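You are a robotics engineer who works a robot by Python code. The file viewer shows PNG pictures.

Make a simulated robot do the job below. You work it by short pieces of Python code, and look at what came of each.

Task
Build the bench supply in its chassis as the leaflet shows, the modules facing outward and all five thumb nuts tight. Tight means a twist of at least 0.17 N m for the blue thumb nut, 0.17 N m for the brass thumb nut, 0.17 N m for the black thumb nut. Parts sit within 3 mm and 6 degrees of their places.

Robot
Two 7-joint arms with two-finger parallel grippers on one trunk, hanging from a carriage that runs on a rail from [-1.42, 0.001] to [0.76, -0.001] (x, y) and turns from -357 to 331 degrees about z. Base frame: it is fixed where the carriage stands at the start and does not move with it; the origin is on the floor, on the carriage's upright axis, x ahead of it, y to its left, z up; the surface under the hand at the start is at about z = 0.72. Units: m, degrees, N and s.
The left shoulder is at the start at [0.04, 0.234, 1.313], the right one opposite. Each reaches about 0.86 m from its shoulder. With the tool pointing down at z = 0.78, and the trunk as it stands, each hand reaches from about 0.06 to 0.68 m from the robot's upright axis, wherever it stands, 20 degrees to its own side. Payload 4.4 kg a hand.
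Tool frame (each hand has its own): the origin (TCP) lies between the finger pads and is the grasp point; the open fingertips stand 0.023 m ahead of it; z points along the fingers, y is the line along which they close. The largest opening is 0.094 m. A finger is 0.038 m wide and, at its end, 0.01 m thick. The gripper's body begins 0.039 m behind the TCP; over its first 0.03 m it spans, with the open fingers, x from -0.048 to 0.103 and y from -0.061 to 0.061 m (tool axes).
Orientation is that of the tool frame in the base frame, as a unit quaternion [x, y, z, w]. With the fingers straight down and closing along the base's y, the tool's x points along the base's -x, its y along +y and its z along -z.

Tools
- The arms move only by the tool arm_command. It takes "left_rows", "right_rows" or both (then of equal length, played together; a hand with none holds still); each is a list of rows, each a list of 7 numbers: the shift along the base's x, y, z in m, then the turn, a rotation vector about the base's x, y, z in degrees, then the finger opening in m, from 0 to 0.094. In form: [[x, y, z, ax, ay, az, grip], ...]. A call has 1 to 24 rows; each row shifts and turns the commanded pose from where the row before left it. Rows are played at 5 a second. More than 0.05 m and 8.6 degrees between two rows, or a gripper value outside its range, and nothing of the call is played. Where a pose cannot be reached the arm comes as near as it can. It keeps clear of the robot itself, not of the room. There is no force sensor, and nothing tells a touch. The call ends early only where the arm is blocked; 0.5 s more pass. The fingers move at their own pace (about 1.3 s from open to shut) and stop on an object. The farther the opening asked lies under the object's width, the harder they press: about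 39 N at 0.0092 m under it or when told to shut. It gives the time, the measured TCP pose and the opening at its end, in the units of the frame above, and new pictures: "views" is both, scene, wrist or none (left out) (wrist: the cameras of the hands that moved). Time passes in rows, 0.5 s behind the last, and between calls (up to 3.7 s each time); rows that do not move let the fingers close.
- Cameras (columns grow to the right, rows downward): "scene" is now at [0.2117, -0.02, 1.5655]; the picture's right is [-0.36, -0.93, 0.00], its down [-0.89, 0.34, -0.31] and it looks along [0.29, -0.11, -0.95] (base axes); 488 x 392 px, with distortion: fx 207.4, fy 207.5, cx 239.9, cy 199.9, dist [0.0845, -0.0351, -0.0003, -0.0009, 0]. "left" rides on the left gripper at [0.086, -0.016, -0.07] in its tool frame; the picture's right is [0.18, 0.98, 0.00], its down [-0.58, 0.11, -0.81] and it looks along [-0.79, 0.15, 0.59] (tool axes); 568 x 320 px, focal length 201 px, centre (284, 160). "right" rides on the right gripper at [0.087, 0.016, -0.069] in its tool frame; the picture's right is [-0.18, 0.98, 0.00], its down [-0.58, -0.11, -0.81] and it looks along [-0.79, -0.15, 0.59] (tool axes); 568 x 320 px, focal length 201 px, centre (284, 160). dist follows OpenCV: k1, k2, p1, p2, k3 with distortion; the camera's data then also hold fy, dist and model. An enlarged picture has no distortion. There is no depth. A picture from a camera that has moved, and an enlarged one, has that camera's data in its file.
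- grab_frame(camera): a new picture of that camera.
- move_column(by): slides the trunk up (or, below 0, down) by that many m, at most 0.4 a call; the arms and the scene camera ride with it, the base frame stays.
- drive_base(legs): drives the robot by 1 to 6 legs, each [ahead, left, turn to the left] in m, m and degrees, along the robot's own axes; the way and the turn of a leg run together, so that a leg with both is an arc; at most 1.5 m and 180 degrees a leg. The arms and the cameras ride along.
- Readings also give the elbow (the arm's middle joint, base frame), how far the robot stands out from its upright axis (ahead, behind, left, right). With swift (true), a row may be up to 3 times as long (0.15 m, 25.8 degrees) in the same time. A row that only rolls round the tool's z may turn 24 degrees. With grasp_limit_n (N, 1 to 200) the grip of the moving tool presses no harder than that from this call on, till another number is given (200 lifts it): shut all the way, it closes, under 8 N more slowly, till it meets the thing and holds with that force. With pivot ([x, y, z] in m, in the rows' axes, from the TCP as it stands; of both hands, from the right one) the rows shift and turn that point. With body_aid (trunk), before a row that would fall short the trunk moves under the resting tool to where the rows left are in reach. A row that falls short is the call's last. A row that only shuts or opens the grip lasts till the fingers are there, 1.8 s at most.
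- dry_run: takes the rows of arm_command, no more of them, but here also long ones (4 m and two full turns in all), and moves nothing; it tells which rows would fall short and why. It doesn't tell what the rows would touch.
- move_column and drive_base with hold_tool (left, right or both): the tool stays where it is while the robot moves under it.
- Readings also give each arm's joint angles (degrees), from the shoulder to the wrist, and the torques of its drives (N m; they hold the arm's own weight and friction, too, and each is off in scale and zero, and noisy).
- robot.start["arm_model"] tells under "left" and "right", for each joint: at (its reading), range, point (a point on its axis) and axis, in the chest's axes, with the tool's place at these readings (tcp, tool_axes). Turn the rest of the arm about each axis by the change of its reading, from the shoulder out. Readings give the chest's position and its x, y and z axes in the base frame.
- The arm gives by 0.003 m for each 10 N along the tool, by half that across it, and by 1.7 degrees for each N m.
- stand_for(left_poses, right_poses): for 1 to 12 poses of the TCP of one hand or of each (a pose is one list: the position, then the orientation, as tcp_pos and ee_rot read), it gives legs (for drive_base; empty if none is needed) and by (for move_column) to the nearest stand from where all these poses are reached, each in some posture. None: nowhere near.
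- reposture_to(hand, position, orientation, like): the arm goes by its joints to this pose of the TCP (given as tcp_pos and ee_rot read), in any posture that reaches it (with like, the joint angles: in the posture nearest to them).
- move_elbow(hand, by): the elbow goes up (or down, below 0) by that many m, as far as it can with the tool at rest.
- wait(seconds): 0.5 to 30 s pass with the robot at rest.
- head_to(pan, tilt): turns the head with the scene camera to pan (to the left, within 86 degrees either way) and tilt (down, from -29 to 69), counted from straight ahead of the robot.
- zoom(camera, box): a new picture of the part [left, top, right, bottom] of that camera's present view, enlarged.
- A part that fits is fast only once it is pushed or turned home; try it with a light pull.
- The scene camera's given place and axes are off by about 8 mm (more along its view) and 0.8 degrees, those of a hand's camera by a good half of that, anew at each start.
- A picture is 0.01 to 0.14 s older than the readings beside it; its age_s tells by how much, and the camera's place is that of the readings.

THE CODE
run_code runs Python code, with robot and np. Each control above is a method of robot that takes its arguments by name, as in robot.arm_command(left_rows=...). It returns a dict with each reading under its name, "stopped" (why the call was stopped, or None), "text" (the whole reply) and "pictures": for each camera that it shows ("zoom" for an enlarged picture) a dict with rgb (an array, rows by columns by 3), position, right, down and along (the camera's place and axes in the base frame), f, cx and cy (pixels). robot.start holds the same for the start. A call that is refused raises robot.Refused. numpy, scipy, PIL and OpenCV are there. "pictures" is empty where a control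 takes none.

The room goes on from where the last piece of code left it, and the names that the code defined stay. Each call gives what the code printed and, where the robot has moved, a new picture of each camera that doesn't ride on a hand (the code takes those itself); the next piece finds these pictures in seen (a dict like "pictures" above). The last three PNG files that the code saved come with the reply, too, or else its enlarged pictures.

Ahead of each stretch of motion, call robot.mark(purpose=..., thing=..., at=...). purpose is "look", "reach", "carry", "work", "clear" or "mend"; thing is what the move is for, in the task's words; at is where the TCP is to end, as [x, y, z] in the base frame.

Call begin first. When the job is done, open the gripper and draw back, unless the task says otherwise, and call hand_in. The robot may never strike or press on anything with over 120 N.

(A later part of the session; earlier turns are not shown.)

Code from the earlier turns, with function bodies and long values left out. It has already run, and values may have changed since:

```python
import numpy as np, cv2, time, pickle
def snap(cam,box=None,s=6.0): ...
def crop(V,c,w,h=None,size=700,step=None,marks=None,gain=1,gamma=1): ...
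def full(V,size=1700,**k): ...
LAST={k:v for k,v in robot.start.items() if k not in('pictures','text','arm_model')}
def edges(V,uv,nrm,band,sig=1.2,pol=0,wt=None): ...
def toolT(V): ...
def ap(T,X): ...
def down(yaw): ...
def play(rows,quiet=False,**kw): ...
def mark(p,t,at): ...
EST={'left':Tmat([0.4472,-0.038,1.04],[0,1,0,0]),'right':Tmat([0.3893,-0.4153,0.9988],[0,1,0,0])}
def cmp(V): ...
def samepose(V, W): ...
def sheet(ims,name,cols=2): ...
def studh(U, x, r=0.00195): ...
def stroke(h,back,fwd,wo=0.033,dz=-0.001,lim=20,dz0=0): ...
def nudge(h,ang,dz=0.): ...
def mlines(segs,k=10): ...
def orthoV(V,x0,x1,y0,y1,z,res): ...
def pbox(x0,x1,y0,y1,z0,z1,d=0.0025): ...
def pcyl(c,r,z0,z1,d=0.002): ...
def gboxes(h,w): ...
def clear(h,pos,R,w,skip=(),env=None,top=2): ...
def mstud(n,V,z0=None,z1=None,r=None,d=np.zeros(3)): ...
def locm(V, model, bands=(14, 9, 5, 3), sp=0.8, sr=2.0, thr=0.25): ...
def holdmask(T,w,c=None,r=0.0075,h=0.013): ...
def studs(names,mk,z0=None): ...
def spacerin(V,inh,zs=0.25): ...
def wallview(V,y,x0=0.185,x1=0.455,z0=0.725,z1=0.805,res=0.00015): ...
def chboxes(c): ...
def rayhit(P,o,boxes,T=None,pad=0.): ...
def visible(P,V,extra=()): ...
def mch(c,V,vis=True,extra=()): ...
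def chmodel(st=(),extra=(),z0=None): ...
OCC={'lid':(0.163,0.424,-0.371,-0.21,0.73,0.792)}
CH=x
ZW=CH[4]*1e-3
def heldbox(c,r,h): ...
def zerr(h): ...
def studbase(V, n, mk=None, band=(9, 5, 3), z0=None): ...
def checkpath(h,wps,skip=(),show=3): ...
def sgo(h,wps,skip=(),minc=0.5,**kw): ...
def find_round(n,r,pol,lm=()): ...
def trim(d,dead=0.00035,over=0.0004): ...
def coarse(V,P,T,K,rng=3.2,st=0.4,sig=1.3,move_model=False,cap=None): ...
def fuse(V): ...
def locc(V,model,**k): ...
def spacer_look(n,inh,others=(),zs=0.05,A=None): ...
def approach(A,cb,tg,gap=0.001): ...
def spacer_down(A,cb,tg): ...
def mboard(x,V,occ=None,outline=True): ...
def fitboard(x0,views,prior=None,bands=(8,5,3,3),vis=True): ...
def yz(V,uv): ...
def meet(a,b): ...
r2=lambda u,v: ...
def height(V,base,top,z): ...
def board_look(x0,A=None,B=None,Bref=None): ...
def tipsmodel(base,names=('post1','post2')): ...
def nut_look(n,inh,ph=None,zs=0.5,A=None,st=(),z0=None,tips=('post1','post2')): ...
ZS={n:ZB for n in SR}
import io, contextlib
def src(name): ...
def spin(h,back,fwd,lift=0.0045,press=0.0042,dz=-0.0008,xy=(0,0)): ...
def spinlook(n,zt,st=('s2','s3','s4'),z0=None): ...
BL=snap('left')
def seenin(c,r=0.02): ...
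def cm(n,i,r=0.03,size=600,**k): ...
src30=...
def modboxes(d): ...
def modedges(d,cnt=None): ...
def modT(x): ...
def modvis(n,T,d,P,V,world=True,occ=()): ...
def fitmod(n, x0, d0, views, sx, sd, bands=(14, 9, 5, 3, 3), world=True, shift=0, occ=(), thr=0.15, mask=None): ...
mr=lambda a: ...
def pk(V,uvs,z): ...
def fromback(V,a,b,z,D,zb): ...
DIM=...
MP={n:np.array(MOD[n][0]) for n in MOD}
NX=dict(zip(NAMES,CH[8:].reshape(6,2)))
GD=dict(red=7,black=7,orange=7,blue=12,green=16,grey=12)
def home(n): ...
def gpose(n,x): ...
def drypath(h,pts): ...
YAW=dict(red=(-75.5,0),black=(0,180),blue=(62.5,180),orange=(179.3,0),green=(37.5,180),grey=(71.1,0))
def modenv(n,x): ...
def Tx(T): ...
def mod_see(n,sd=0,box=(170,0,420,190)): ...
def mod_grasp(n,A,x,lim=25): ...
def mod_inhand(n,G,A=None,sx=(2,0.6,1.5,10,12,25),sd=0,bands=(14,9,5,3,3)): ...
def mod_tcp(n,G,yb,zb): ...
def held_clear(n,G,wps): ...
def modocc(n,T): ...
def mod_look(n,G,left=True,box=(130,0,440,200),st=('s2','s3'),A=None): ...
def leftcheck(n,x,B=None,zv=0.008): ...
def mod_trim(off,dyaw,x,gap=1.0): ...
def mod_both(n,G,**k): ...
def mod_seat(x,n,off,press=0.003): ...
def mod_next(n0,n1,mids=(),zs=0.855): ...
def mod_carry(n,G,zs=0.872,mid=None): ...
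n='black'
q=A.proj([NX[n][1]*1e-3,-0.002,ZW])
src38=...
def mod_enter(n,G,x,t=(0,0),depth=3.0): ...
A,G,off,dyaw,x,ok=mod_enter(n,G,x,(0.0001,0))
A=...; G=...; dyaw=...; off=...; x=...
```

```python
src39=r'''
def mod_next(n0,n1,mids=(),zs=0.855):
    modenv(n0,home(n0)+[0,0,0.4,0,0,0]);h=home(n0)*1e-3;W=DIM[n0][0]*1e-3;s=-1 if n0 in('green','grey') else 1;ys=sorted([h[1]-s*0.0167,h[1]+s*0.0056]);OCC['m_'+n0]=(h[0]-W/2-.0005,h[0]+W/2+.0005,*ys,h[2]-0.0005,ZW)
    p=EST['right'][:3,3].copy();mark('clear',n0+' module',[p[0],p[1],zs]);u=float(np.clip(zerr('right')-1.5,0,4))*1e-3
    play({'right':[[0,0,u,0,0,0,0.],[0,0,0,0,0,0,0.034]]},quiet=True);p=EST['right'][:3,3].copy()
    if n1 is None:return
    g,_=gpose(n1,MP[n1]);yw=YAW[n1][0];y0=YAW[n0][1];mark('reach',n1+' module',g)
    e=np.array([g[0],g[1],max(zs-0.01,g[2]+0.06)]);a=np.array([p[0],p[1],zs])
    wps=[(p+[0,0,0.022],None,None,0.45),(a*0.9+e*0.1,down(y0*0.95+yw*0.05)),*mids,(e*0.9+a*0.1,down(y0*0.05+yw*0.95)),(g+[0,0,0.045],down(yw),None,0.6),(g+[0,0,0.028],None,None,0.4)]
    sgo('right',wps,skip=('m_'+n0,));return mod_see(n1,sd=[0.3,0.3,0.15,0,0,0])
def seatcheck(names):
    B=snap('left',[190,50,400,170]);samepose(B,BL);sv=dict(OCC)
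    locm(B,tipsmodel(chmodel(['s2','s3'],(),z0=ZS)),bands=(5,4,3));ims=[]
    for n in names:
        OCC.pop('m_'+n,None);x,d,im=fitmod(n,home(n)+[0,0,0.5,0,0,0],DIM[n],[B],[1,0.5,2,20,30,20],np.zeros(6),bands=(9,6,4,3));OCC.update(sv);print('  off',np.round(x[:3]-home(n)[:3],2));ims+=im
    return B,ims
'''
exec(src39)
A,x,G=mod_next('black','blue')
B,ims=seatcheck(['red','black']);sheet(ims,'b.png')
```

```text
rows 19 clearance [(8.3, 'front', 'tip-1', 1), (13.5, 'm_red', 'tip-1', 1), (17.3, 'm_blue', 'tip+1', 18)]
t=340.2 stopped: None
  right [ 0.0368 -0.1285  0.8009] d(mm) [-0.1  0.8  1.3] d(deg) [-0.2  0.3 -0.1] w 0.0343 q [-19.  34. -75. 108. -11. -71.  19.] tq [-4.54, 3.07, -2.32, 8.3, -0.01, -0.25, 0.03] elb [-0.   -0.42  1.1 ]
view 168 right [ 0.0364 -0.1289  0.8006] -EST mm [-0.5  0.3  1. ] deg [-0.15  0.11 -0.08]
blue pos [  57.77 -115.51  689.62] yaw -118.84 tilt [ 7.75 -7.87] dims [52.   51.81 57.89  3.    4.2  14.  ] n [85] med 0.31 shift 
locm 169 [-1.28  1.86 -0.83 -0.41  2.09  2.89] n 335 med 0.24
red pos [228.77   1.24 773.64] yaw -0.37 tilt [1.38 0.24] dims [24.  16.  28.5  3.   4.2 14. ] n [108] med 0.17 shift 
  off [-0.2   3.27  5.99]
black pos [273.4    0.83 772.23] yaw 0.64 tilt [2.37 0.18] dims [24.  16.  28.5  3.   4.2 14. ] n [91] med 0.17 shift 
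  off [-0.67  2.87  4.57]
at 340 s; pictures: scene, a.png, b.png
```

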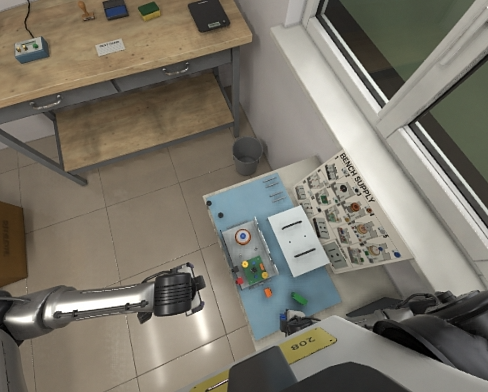

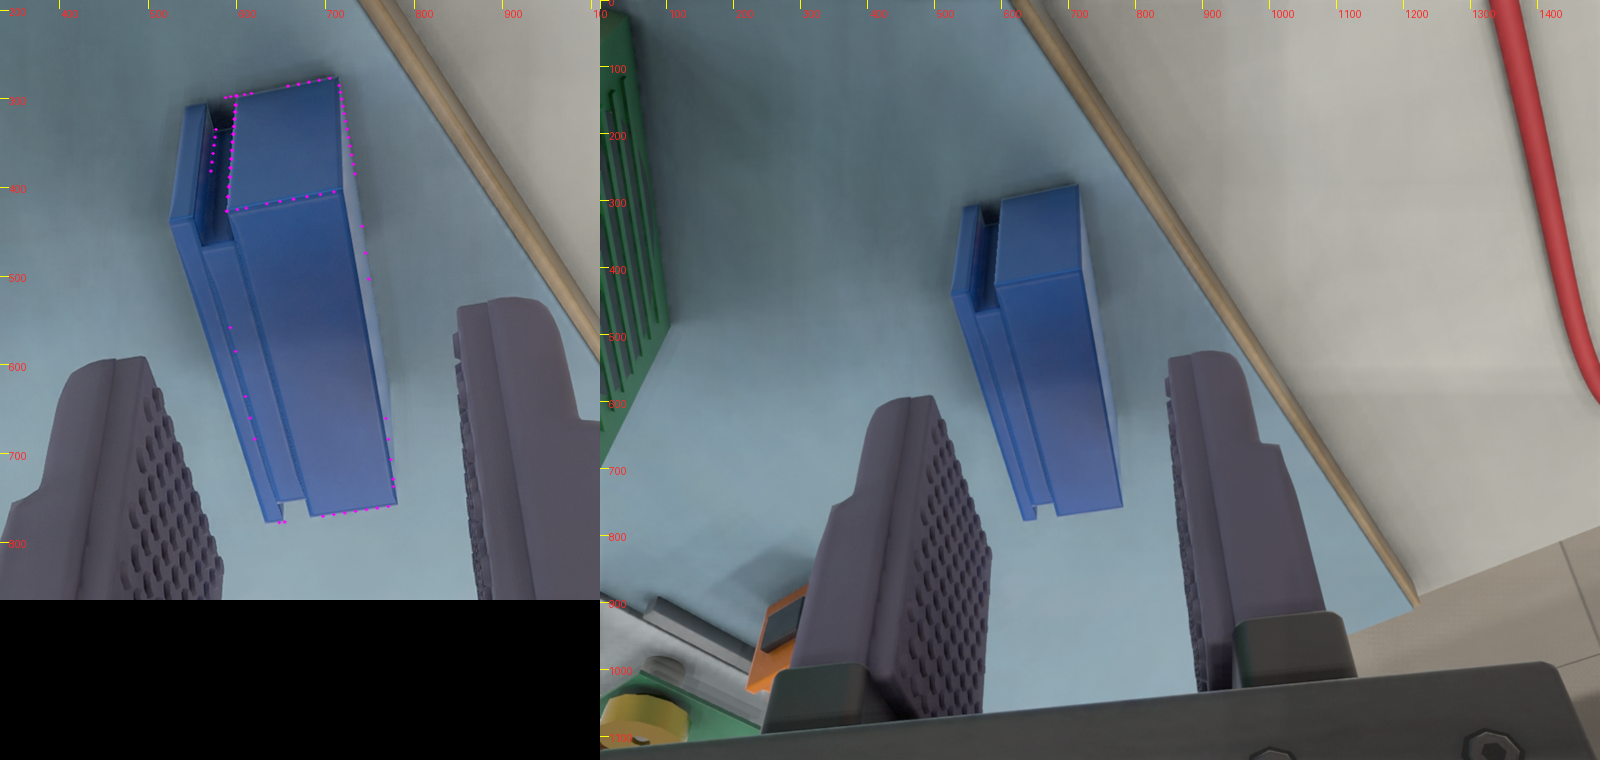

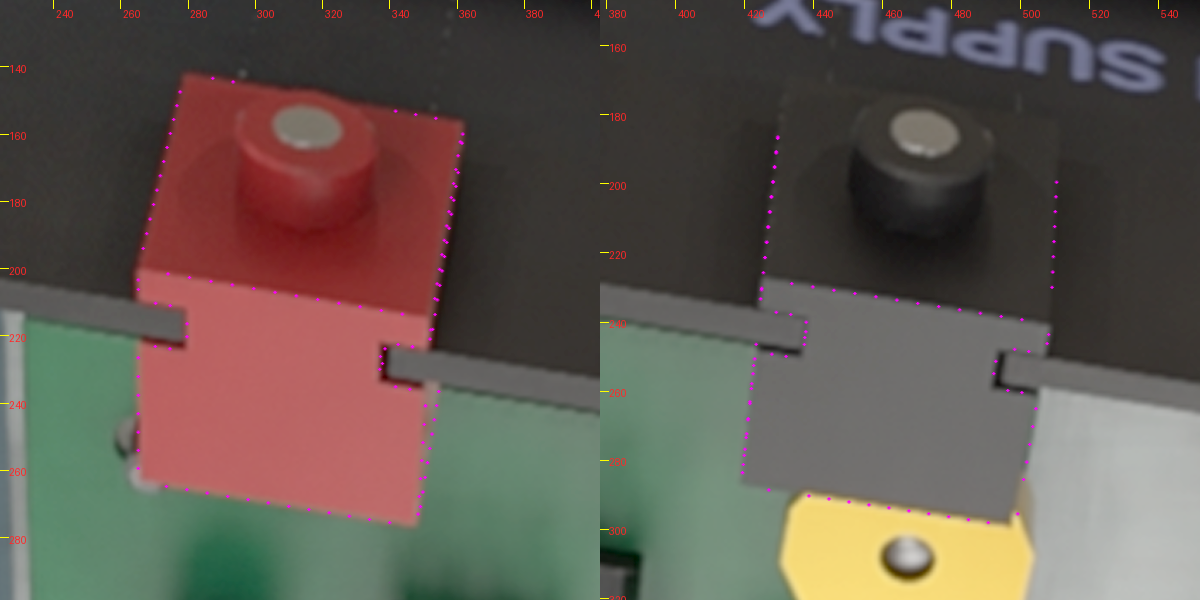

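```python
s_=src30.replace("return np.concatenate([((V.proj(Q[k])+w[12+2*j:14+2*j]-e[k])*N[k]).sum(1) for j,(V,e,N,k) in enumerate(Dd)]+[(u-v0[fr])/sg[fr]])","r=np.concatenate([((V.proj(Q[k])+w[12+2*j:14+2*j]-e[k])*N[k]).sum(1) for j,(V,e,N,k) in enumerate(Dd)]);fs=max(0.7,bd/5);return np.r_[np.sign(r)*fs*np.sqrt(np.log1p((r/fs)**2)),(u-v0[fr])/sg[fr]]").replace("least_squares(f,v[fr],loss='cauchy',f_scale=max(0.7,bd/5))","least_squares(f,v[fr])").replace("PROT={}\n","")
assert s_!=src30 and "log1p" in s_;exec(s_)
def mod_see(n,sd=0,box=(170,0,420,190),A=None):
    if A is None:A=snap('right',list(box));fuse(A);cmp(A)
    best=None
    for o in([0,0],[2,0],[-2,0],[0,2],[0,-2]):
        with contextlib.redirect_stdout(io.StringIO()) as f:x,d,ims=fitmod(n,MP[n]+[*o,0,0,0,0],DIM[n],[A],[10,10,1.0,100,3,3],np.zeros(6)+sd,bands=(16,10,6,4,3))
        P,Tn,_=modedges(d);T=modT(x);k=modvis(n,T,d,P,A);Q=ap(T,P);q=A.proj(Q);t=A.proj(Q+1e-4*Tn@T[:3,:3].T)-q;N=np.stack([t[:,1],-t[:,0]],1);N/=np.linalg.norm(N,axis=1,keepdims=True)+1e-12
        e,m=edges(A,q,N,3,sig=1.2);sc=(np.minimum(m,3)*np.exp(-((q-e)**2).sum(1)))[k].sum()
        if best is None or sc>best[0]:best=(sc,x,d,ims,f.getvalue())
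    sc,x,d,ims,txt=best;print(txt.strip(),'score',round(sc))
    G=np.linalg.inv(toolT(A))@modT(x);sheet([ims[0],full(A,1000,gamma=0.7)],'a.png');return A,x,G
A,x,G=mod_see('blue',sd=[0.1,0.1,0.05,0,0,0],A=A)
sv=dict(OCC)
for n_ in('red','black'):
    OCC.pop('m_'+n_);x_,d_,im=fitmod(n_,home(n_)+[0,0,0.5,0,0,0],DIM[n_],[B],[1,0.1,2,20,30,20],np.zeros(6),bands=(9,6,4,3));OCC.update(sv);print(np.round(x_[:3]-home(n_)[:3],2))
```

```text
blue pos [  45.13 -132.2   732.48] yaw -116.75 tilt [-0.03 -0.07] dims [51.96 44.02 28.49  3.    4.2  14.  ] n [136] med 0.20 shift score 327
red pos [228.41  -2.01 769.66] yaw -0.34 tilt [0.36 0.16] dims [24.  16.  28.5  3.   4.2 14. ] n [109] med 0.39 shift 
[-0.56  0.03  2.01]
black pos [273.43  -2.02 768.79] yaw 0.44 tilt [1.39 0.31] dims [24.  16.  28.5  3.   4.2 14. ] n [92] med 0.30 shift 
[-0.64  0.01  1.13]
at 340 s; pictures: a.png
```

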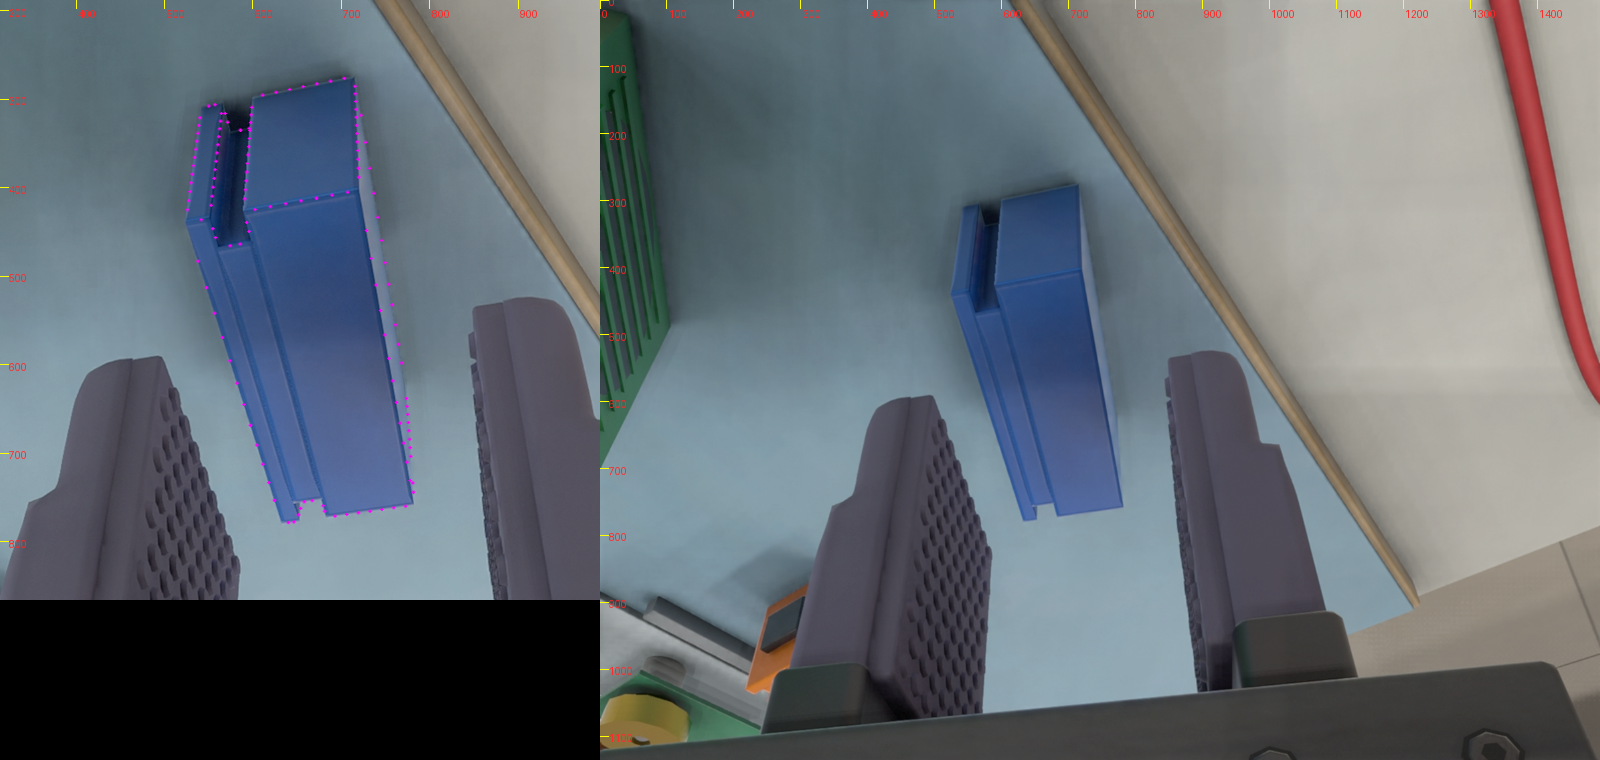

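```python
n='blue';G=mod_grasp(n,A,x)
A,x,G,im=mod_inhand(n,G)
assert abs(LAST['right_width']-0.0205)<0.0015
r=mod_carry(n,G,mid=(0.19,-0.05))
A,G,off,dyaw,x=mod_both(n,G)
```

```text
move [  3.7  -0.8 -28.1] dyaw 0.8
rows 5 clearance [(16.4, 'mat', 'tip+1', 4), (28.0, 'table', 'tip+1', 4), (34.8, 'm_green', 'body', 4)]
t=341.5 stopped: None
  right [ 0.0388 -0.127   0.7715] d(mm) [-1.4  2.7 -0. ] d(deg) [-0.2  0.3 -0.4] w 0.0343 q [-18.  33. -75. 102. -10. -66.  18.] tq [-5.06, 3.49, -1.65, 7.1, 0.01, -0.16, 0.1] elb [ 0.   -0.41  1.09]
t=342.4 stopped: None
  right [ 0.0389 -0.1272  0.7714] d(mm) [-1.3  2.5 -0.1] d(deg) [-0.2  0.3 -0.4] w 0.0205 q [-18.  33. -75. 102. -10. -66.  18.] tq [-5.22, 3.34, -2.08, 7.38, -0.1, -0.3, 0.04] elb [ 0.   -0.41  1.09]
blue pos [  44.85 -130.76  732.06] yaw -116.77 tilt [-0.14 -0.21] dims [52.  44.  28.5  3.   4.2 14. ] n [92] med 0.21 shift 
 in hand: centre top [-0.21  0.13 10.83] rot [ 0.28 -0.07 -0.1 ]
held clearance [(np.float64(3.0), 'front'), (np.float64(20.0), 'post1'), (np.float64(36.1), 'm_black')]
rows 20 clearance [(19.4, 'front', 'tip-1', 19), (21.3, 'post1', 'tip+1', 19), (37.6, 'm_green', 'body', 0)]
t=346.8 stopped: None
  right [ 0.3536 -0.0061  0.8412] d(mm) [-0.9  1.4  1.1] d(deg) [-0.1 -0.1 -0.5] w 0.0204 q [ 36.  16. -95.  91.  35. -75. -95.] tq [11.73, -2.33, 4.19, 6.78, -0.16, -0.23, 0.08] elb [ 0.31 -0.31  1.11]
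blue pos [353.23  -1.21 801.09] yaw -0.19 tilt [0.27 0.34] dims [52.  44.  28.5  3.   4.2 14. ] n [102] med 0.18 shift 
 in hand: centre top [-0.3   0.11 10.81] rot [ 0.32 -0.4  -0.04]
locm 171 [-0.26  0.26  0.06  6.87  5.97  4.64] n 151 med 0.72
view 171 right [ 0.3522 -0.0062  0.8405] -EST mm [-2.3  1.3  0.4] deg [ 0.28  0.24 -0.19]
NEED mm [ 2.65 -1.57] bottom over wall 3.42 over seat 33.59 dyaw 0.15 tilt [0.61 0.63]
locm 172 [-1.31  1.7  -0.94 -0.74  2.03  2.87] n 215 med 0.31
 left: need x 2.24, height diff -0.41 res 0.31
at 347 s; pictures: scene, a.png, b.png
```

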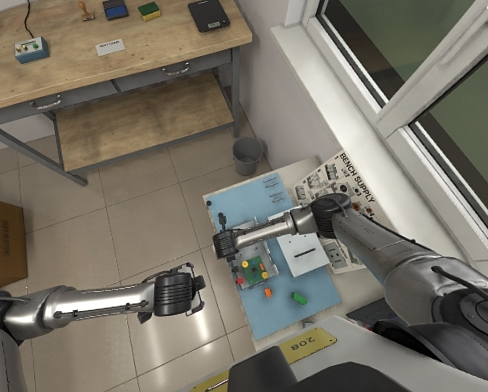

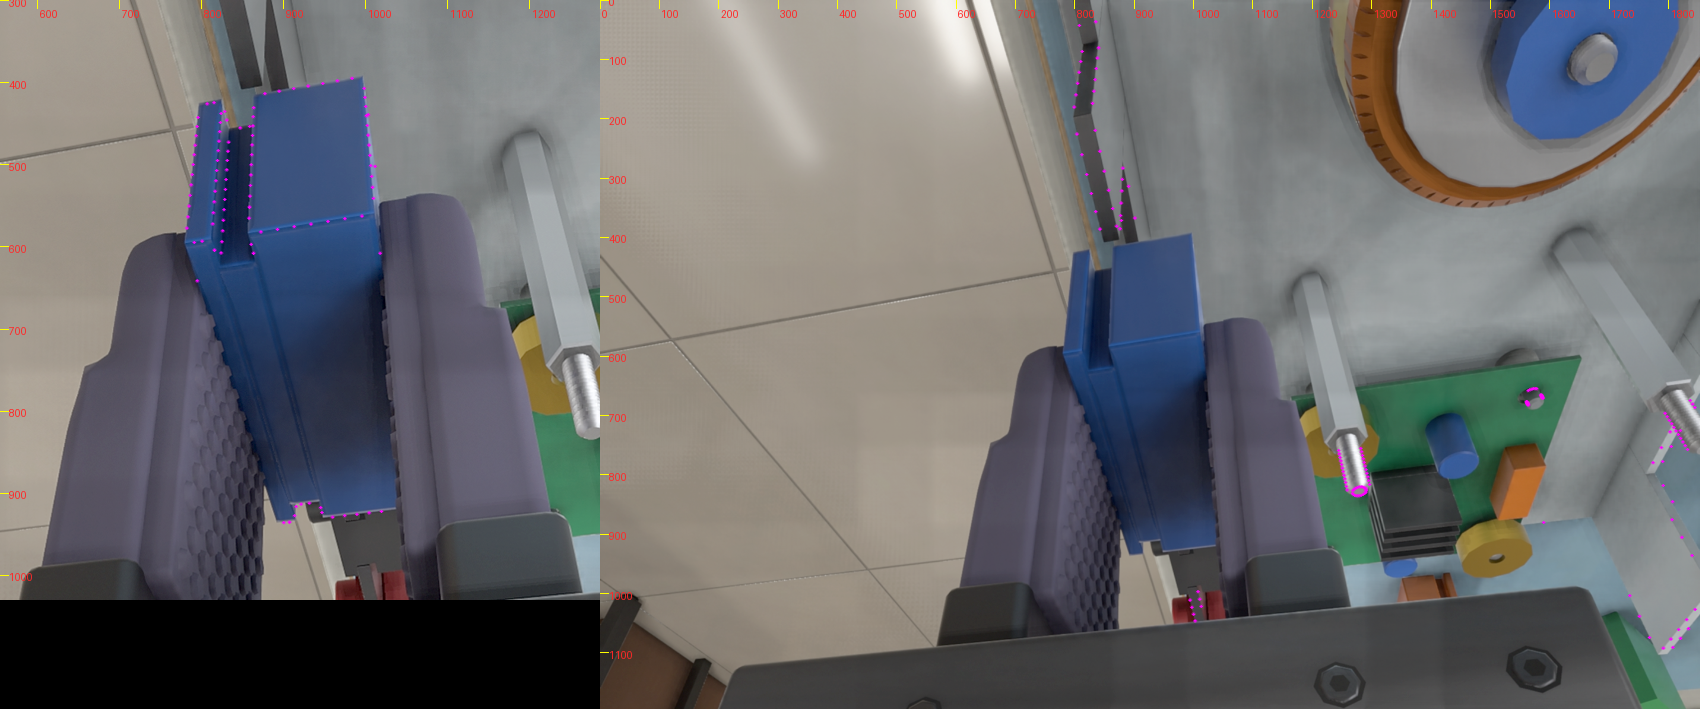

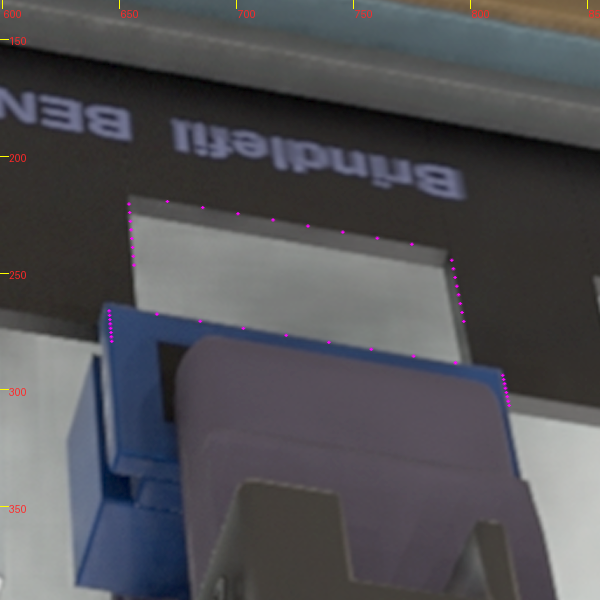

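```python
r=play({'right':[[0.0013,-0.001,-0.0008,0,0,0,0],[0.0007,-0.0006,-0.0008,0,0,0,0]]})
A,G,off,dyaw,x=mod_both(n,G)
```

```text
t=347.7 stopped: None
  right [ 0.3566 -0.0078  0.8386] d(mm) [0.1 1.3 0.1] d(deg) [-0.1 -0.1 -0.6] w 0.0204 q [ 36.  16. -94.  91.  36. -75. -95.] tq [12.68, -1.58, 4.41, 6.63, -0.06, -0.22, 0.05] elb [ 0.3  -0.31  1.11]
blue pos [356.36  -2.43 799.14] yaw -0.23 tilt [0.31 0.26] dims [52.  44.  28.5  3.   4.2 14. ] n [103] med 0.19 shift 
 in hand: centre top [-0.28  0.12 10.77] rot [ 0.36 -0.38 -0.03]
locm 173 [-1.72  0.05  1.01  1.35  2.46  4.16] n 146 med 0.54
view 173 right [ 0.3552 -0.0071  0.8393] -EST mm [-1.3  2.   0.7] deg [-0.01 -0.09 -0.29]
NEED mm [-0.57 -0.45] bottom over wall 2.21 over seat 32.38 dyaw 0.26 tilt [0.34 0.29]
locm 174 [-1.36  1.7  -1.04 -0.72  1.99  3.1 ] n 236 med 0.29
 left: need x -0.46, height diff -0.51 res 0.54
at 348 s; pictures: scene, a.png, b.png
```

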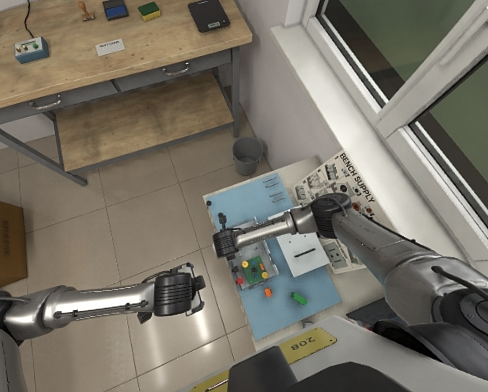

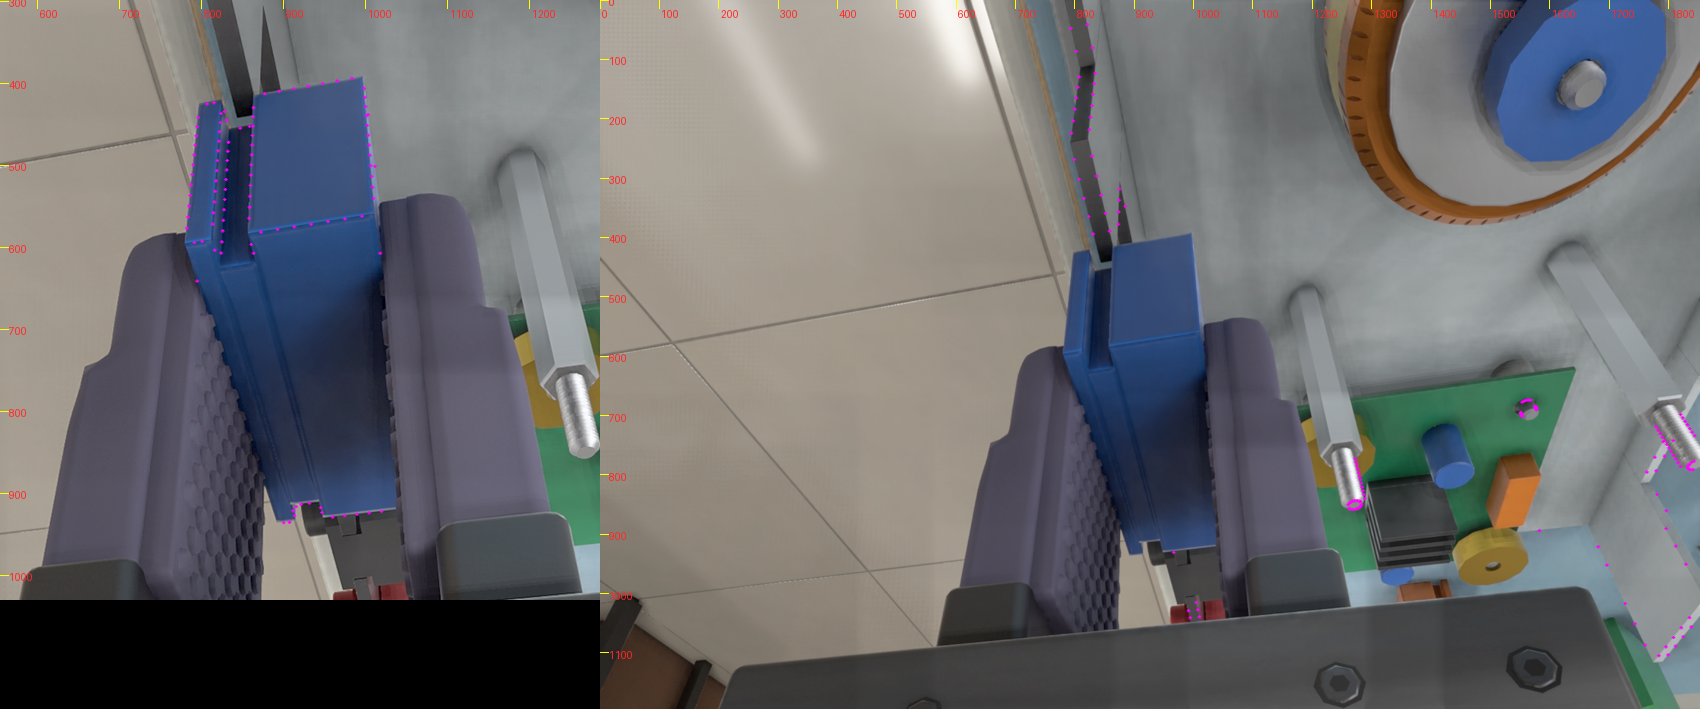

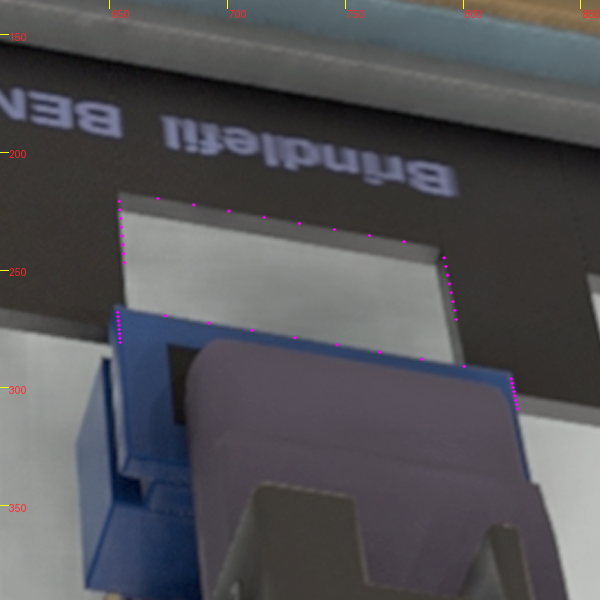

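```python
A,G,off,dyaw,x,ok=mod_enter(n,G,x,(-0.0004,-0.0002));print(ok)
if ok:
    mark('work',n+' module',EST['right'][:3,3]-[0,0,0.027]);r=mod_seat(x,n,off,press=0.0015)
    A,G,off,dyaw,x=mod_both(n,G)
```

```text
t=348.5 stopped: None
  right [ 0.3562 -0.0067  0.8338] d(mm) [0.1 2.6 0.5] d(deg) [-0.2 -0.1 -0.5] w 0.0204 q [ 35.  16. -95.  90.  35. -74. -95.] tq [11.49, -2.72, 4.25, 6.58, -0.03, -0.17, 0.06] elb [ 0.31 -0.31  1.11]
blue pos [355.59  -2.68 794.04] yaw -0.17 tilt [0.28 0.4 ] dims [52.  44.  28.5  3.   4.2 14. ] n [95] med 0.15 shift 
 in hand: centre top [-0.31  0.11 10.8 ] rot [ 0.37 -0.45 -0.06]
locm 175 [-1.12  1.16  0.96  2.26  0.66  3.67] n 129 med 0.54
view 175 right [ 0.3547 -0.0075  0.8339] -EST mm [-1.3  1.8  0.5] deg [-0.06 -0.06 -0.26]
NEED mm [-0.04 -0.05] bottom over wall -3.24 over seat 26.94 dyaw 0.20 tilt [0.31 0.39]
True
t=349.8 stopped: None
  right [ 0.3555 -0.0069  0.8084] d(mm) [-0.5  2.5  3.5] d(deg) [-0.1 -0.2 -0.5] w 0.0204 q [ 34.  15. -95.  84.  35. -70. -97.] tq [10.09, -0.93, 2.94, 4.97, -0.35, -0.07, 0.18] elb [ 0.3 -0.3  1.1]
zerr 3.5
blue pos [355.02  -2.23 767.31] yaw -0.22 tilt [0.42 0.88] dims [52.  44.  28.5  3.   4.2 14. ] n [64] med 0.21 shift 
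 in hand: centre top [-0.48  0.09 11.37] rot [ 0.44 -0.94 -0.  ]
locm 176 [-1.56  0.5   0.37 -0.19  1.04  3.09] n 77 med 0.37
view 176 right [ 0.3545 -0.007   0.8086] -EST mm [-1.6  2.3  3.7] deg [-0.05 -0.05 -0.28]
NEED mm [ 0.6  -0.59] bottom over wall -29.07 over seat 1.10 dyaw 0.27 tilt [0.39 0.88]
locm 177 [-1.36  1.31 -1.02 -0.87  1.78  3.23] n 163 med 0.33
 left: need x 0.38, height diff -0.51 res 0.39
at 350 s; pictures: scene, a.png, b.png
```

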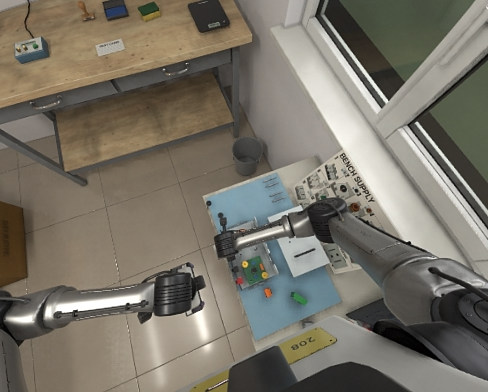

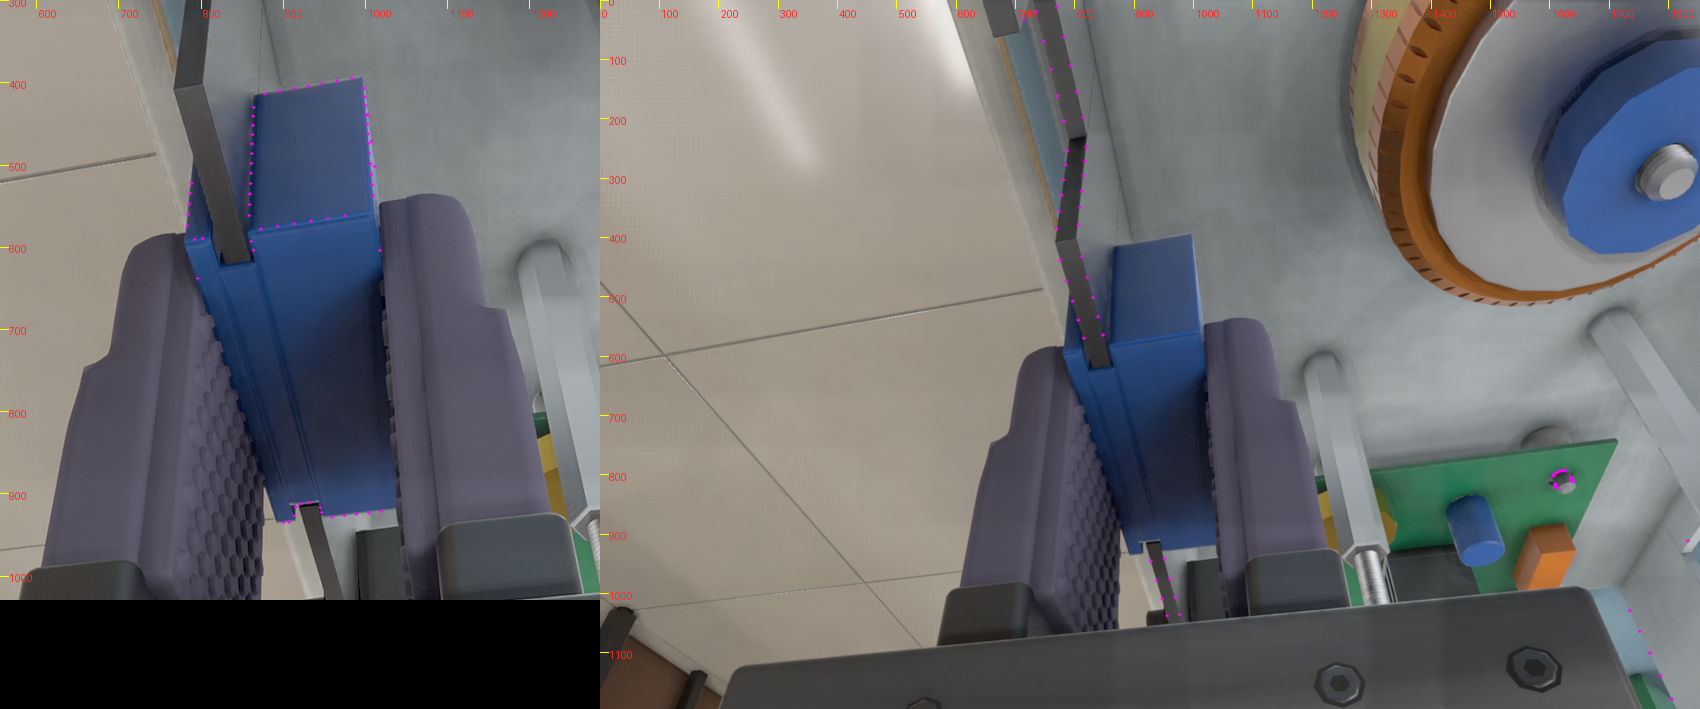

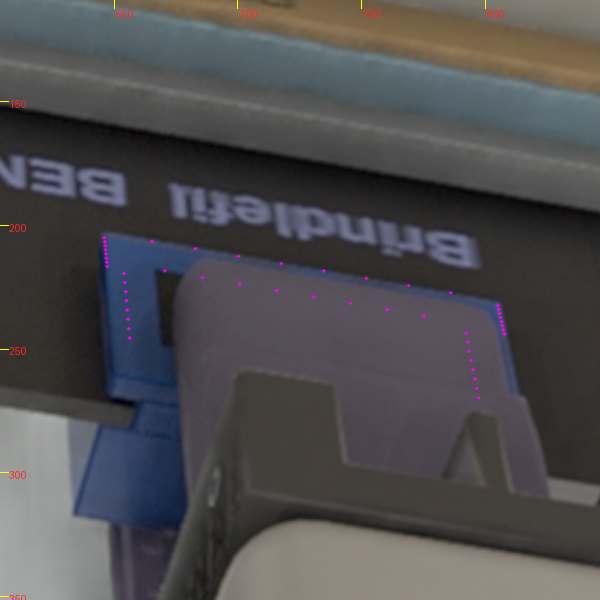

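```python
MP['orange']=np.array([147.3,-102.3,732.2,mr(179.3),0,0]);modenv('orange',MP['orange'])
A,x,G=mod_next('blue','orange')
T=modT(x);sw=mlines([([a*0.008,0.0081,0.01425-0.0055],[a*0.008,0.0081,0.01425+0.0055]) for a in(1,-1)]+[([-0.008,y,0.01425+0.0055],[0.008,y,0.01425+0.0055]) for y in(0.0051,0.0081)],8)[0]
q=A.proj(ap(T,sw));crop(A,q.mean(0),350,size=700,marks=[q],gamma=0.7).save('b.png')
```

```text
rows 11 clearance [(1.3, 'post1', 'tip+1', 2), (7.6, 'front', 'tip-1', 1), (20.1, 'toroid', 'tip+1', 0)]
t=353.5 stopped: None
  right [ 0.1456 -0.0931  0.8062] d(mm) [-1.8  3.7  1. ] d(deg) [-0.1 -0.3 -0.2] w 0.0341 q [  19.   30. -106.  107.   11.  -74.  -78.] tq [4.33, 2.51, 0.88, 7.5, 0.0, -0.16, 0.08] elb [ 0.2  -0.4   1.09]
view 178 right [ 0.1461 -0.0946  0.8056] -EST mm [-1.3  2.2  0.4] deg [-0.07 -0.13 -0.14]
orange pos [ 148.05 -102.67  732.34] yaw 179.01 tilt [0.05 0.29] dims [30.23 22.23 28.35  3.    4.2  14.  ] n [146] med 0.37 shift score 318
at 353 s; pictures: scene, a.png, b.png
```

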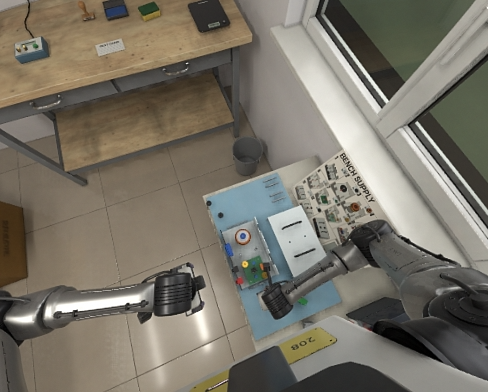

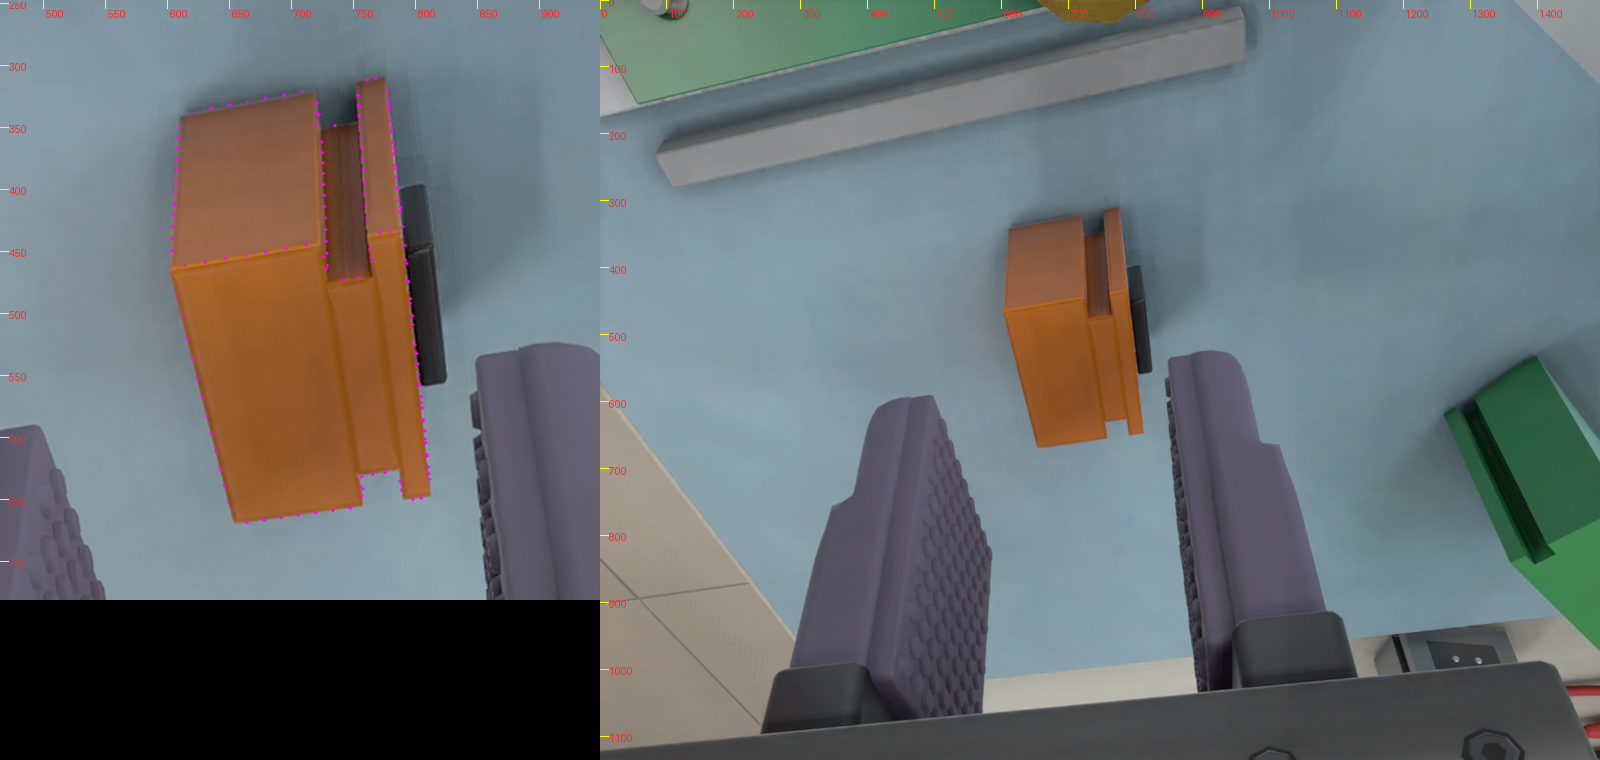

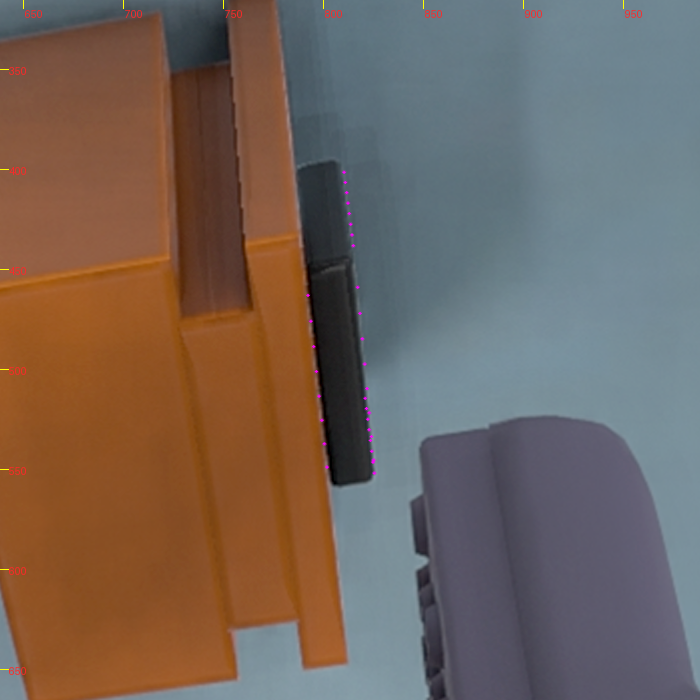

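```python
GD['orange']=6.5;n='orange';G=mod_grasp(n,A,x)
A,x,G,im=mod_inhand(n,G)
assert abs(LAST['right_width']-0.0205)<0.0015
r=mod_carry(n,G,zs=0.878,mid=(0.27,-0.04))
A,G,off,dyaw,x=mod_both(n,G)
```

```text
move [  2.3  -2.6 -27.7] dyaw -0.2
rows 5 clearance [(21.0, 'railR', 'tip-1', 4), (22.4, 'mat', 'tip+1', 4), (26.1, 'back', 'body', 4)]
t=354.6 stopped: None
  right [ 0.1484 -0.0969  0.7773] d(mm) [-0.9  2.1 -0.2] d(deg) [-0.1 -0.3 -0.2] w 0.0341 q [  19.   28. -106.  101.   11.  -69.  -78.] tq [3.44, 1.62, 0.95, 7.47, -0.13, -0.24, 0.03] elb [ 0.2  -0.39  1.08]
t=355.9 stopped: None
  right [ 0.1484 -0.0967  0.7773] d(mm) [-0.9  2.3 -0.2] d(deg) [-0.1 -0.3 -0.1] w 0.02 q [  19.   28. -106.  101.   11.  -69.  -78.] tq [4.02, 1.49, 1.01, 7.69, -0.06, -0.27, 0.04] elb [ 0.2  -0.39  1.08]
orange pos [ 147.84 -103.64  732.14] yaw 179.21 tilt [0.21 0.17] dims [30.  22.  28.5  3.   4.2 14. ] n [79] med 0.21 shift 
 in hand: centre top [-0.81  0.08 16.45] rot [ 0.25 -0.28 -0.16]
held clearance [(np.float64(3.0), 'front'), (np.float64(14.8), 'm_blue'), (np.float64(19.0), 'post1')]
rows 27 clearance [(23.4, 'railR', 'tip-1', 0), (24.7, 'front', 'tip+1', 26), (27.4, 'm_blue', 'tip+1', 26)]
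t=362.4 stopped: None
  right [ 0.4076 -0.0052  0.8474] d(mm) [-0.9  2.3  1.6] d(deg) [ 0.1  0.2 -0.1] w 0.02 q [  5.  -1. -39.  85.   3. -90.  39.] tq [8.5, -5.7, -0.64, 8.22, -0.08, -0.21, 0.05] elb [ 0.16 -0.21  1.04]
orange pos [408.72  -1.07 801.78] yaw 0.04 tilt [-0.27 -0.33] dims [30.  22.  28.5  3.   4.2 14. ] n [81] med 0.15 shift 
 in hand: centre top [-0.48  0.15 16.04] rot [ 0.34 -0.39 -0.21]
locm 180 [-1.31  1.24  0.84 -0.58 -0.89  3.16] n 33 med 0.22
view 180 right [ 0.4071 -0.0056  0.8468] -EST mm [-1.4  1.9  1. ] deg [ 0.12  0.07 -0.15]
NEED mm [ 1.71 -1.96] bottom over wall 4.40 over seat 34.57 dyaw -0.06 tilt [-0.22 -0.32]
locm 181 [-1.4   1.69 -0.98 -0.75  2.07  2.89] n 173 med 0.32
 left: need x 1.94, height diff -0.09 res 0.40
at 362 s; pictures: scene, a.png, b.png
```

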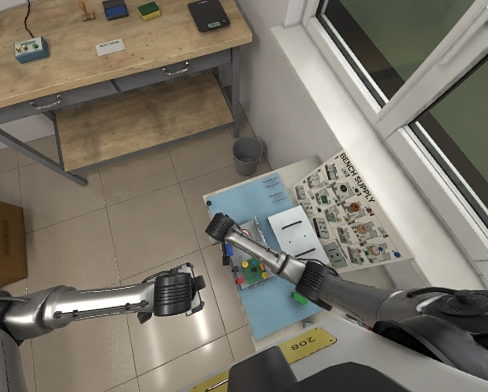

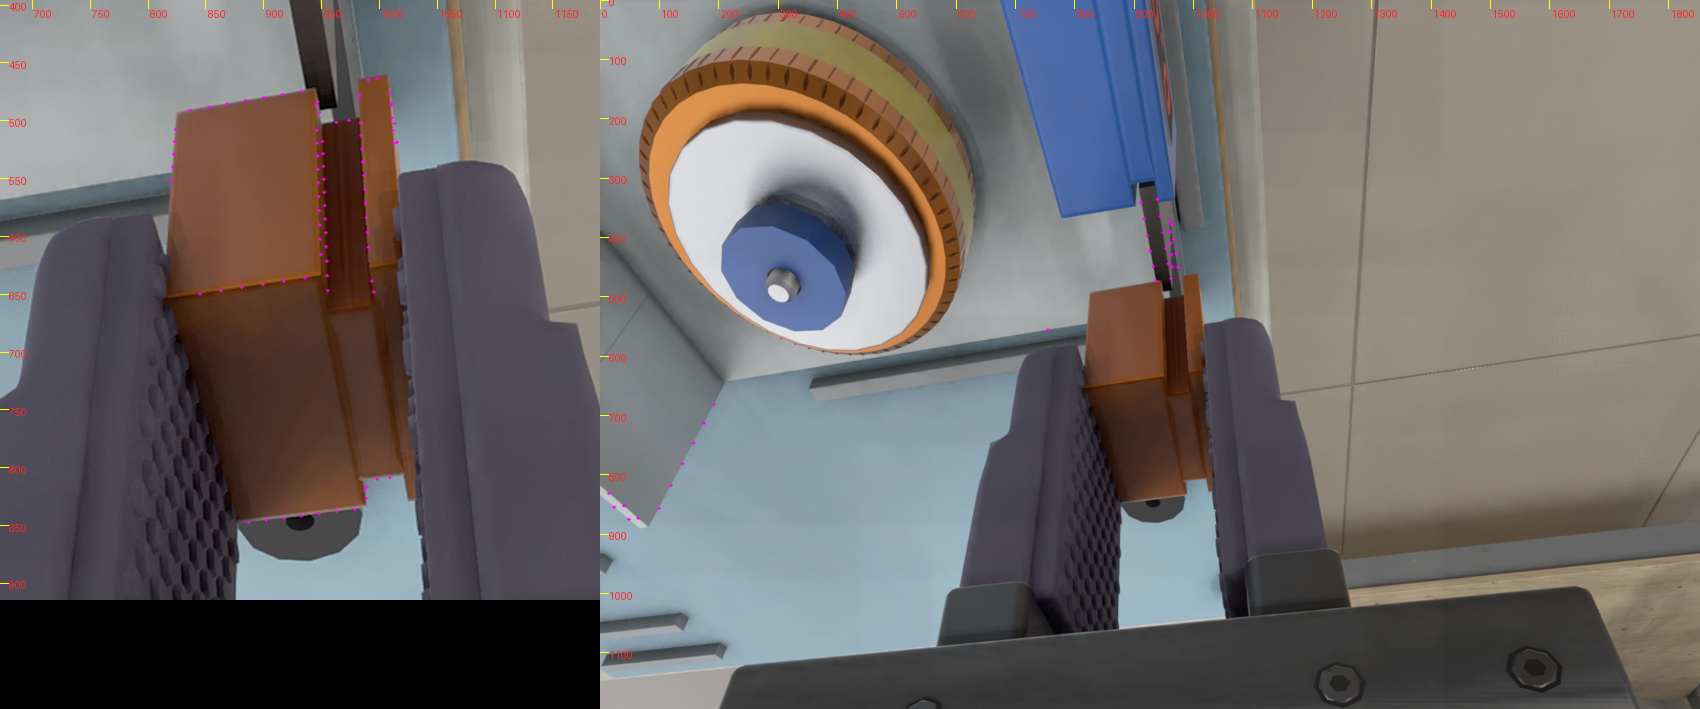

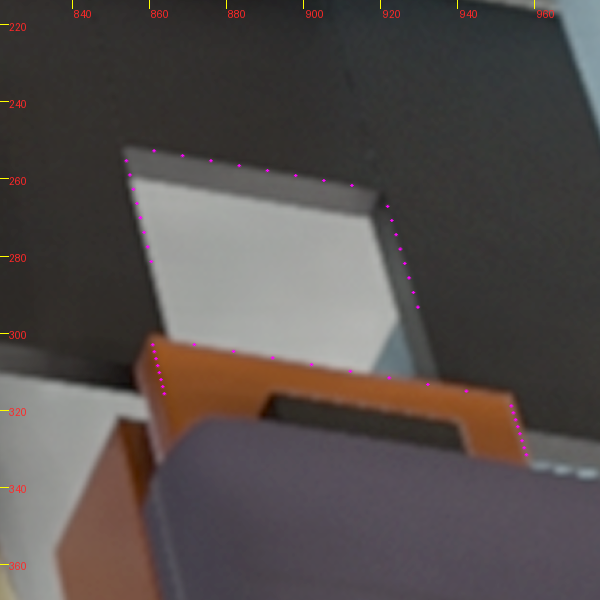

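```python
r=play({'right':[[0.0009,-0.0011,-0.0013,0,0,0,0],[0.0004,-0.0006,-0.0013,0,0,0,0]]})
A,G,off,dyaw,x=mod_both(n,G)
```

```text
t=363.0 stopped: None
  right [ 0.4088 -0.0074  0.8445] d(mm) [-1.   1.8  1.3] d(deg) [ 0.1  0.1 -0.1] w 0.02 q [  5.  -1. -39.  85.   3. -89.  39.] tq [7.74, -5.08, -0.4, 8.32, -0.01, -0.18, 0.02] elb [ 0.15 -0.21  1.04]
orange pos [409.88  -2.29 799.14] yaw 0.01 tilt [-0.25 -0.32] dims [30.  22.  28.5  3.   4.2 14. ] n [81] med 0.14 shift 
 in hand: centre top [-0.48  0.12 16.03] rot [ 0.34 -0.41 -0.13]
locm 182 [-0.74 -0.26  1.15 -0.82 -1.4   2.05] n 30 med 0.26
view 182 right [ 0.4086 -0.007   0.8447] -EST mm [-1.1  2.2  1.5] deg [ 0.13  0.1  -0.12]
NEED mm [ 0.16 -0.61] bottom over wall 2.28 over seat 32.45 dyaw -0.01 tilt [-0.21 -0.31]
locm 183 [-1.32  1.76 -0.92 -0.62  1.95  3.01] n 171 med 0.31
 left: need x 0.17, height diff -0.24 res 0.47
at 363 s; pictures: scene, a.png, b.png
```

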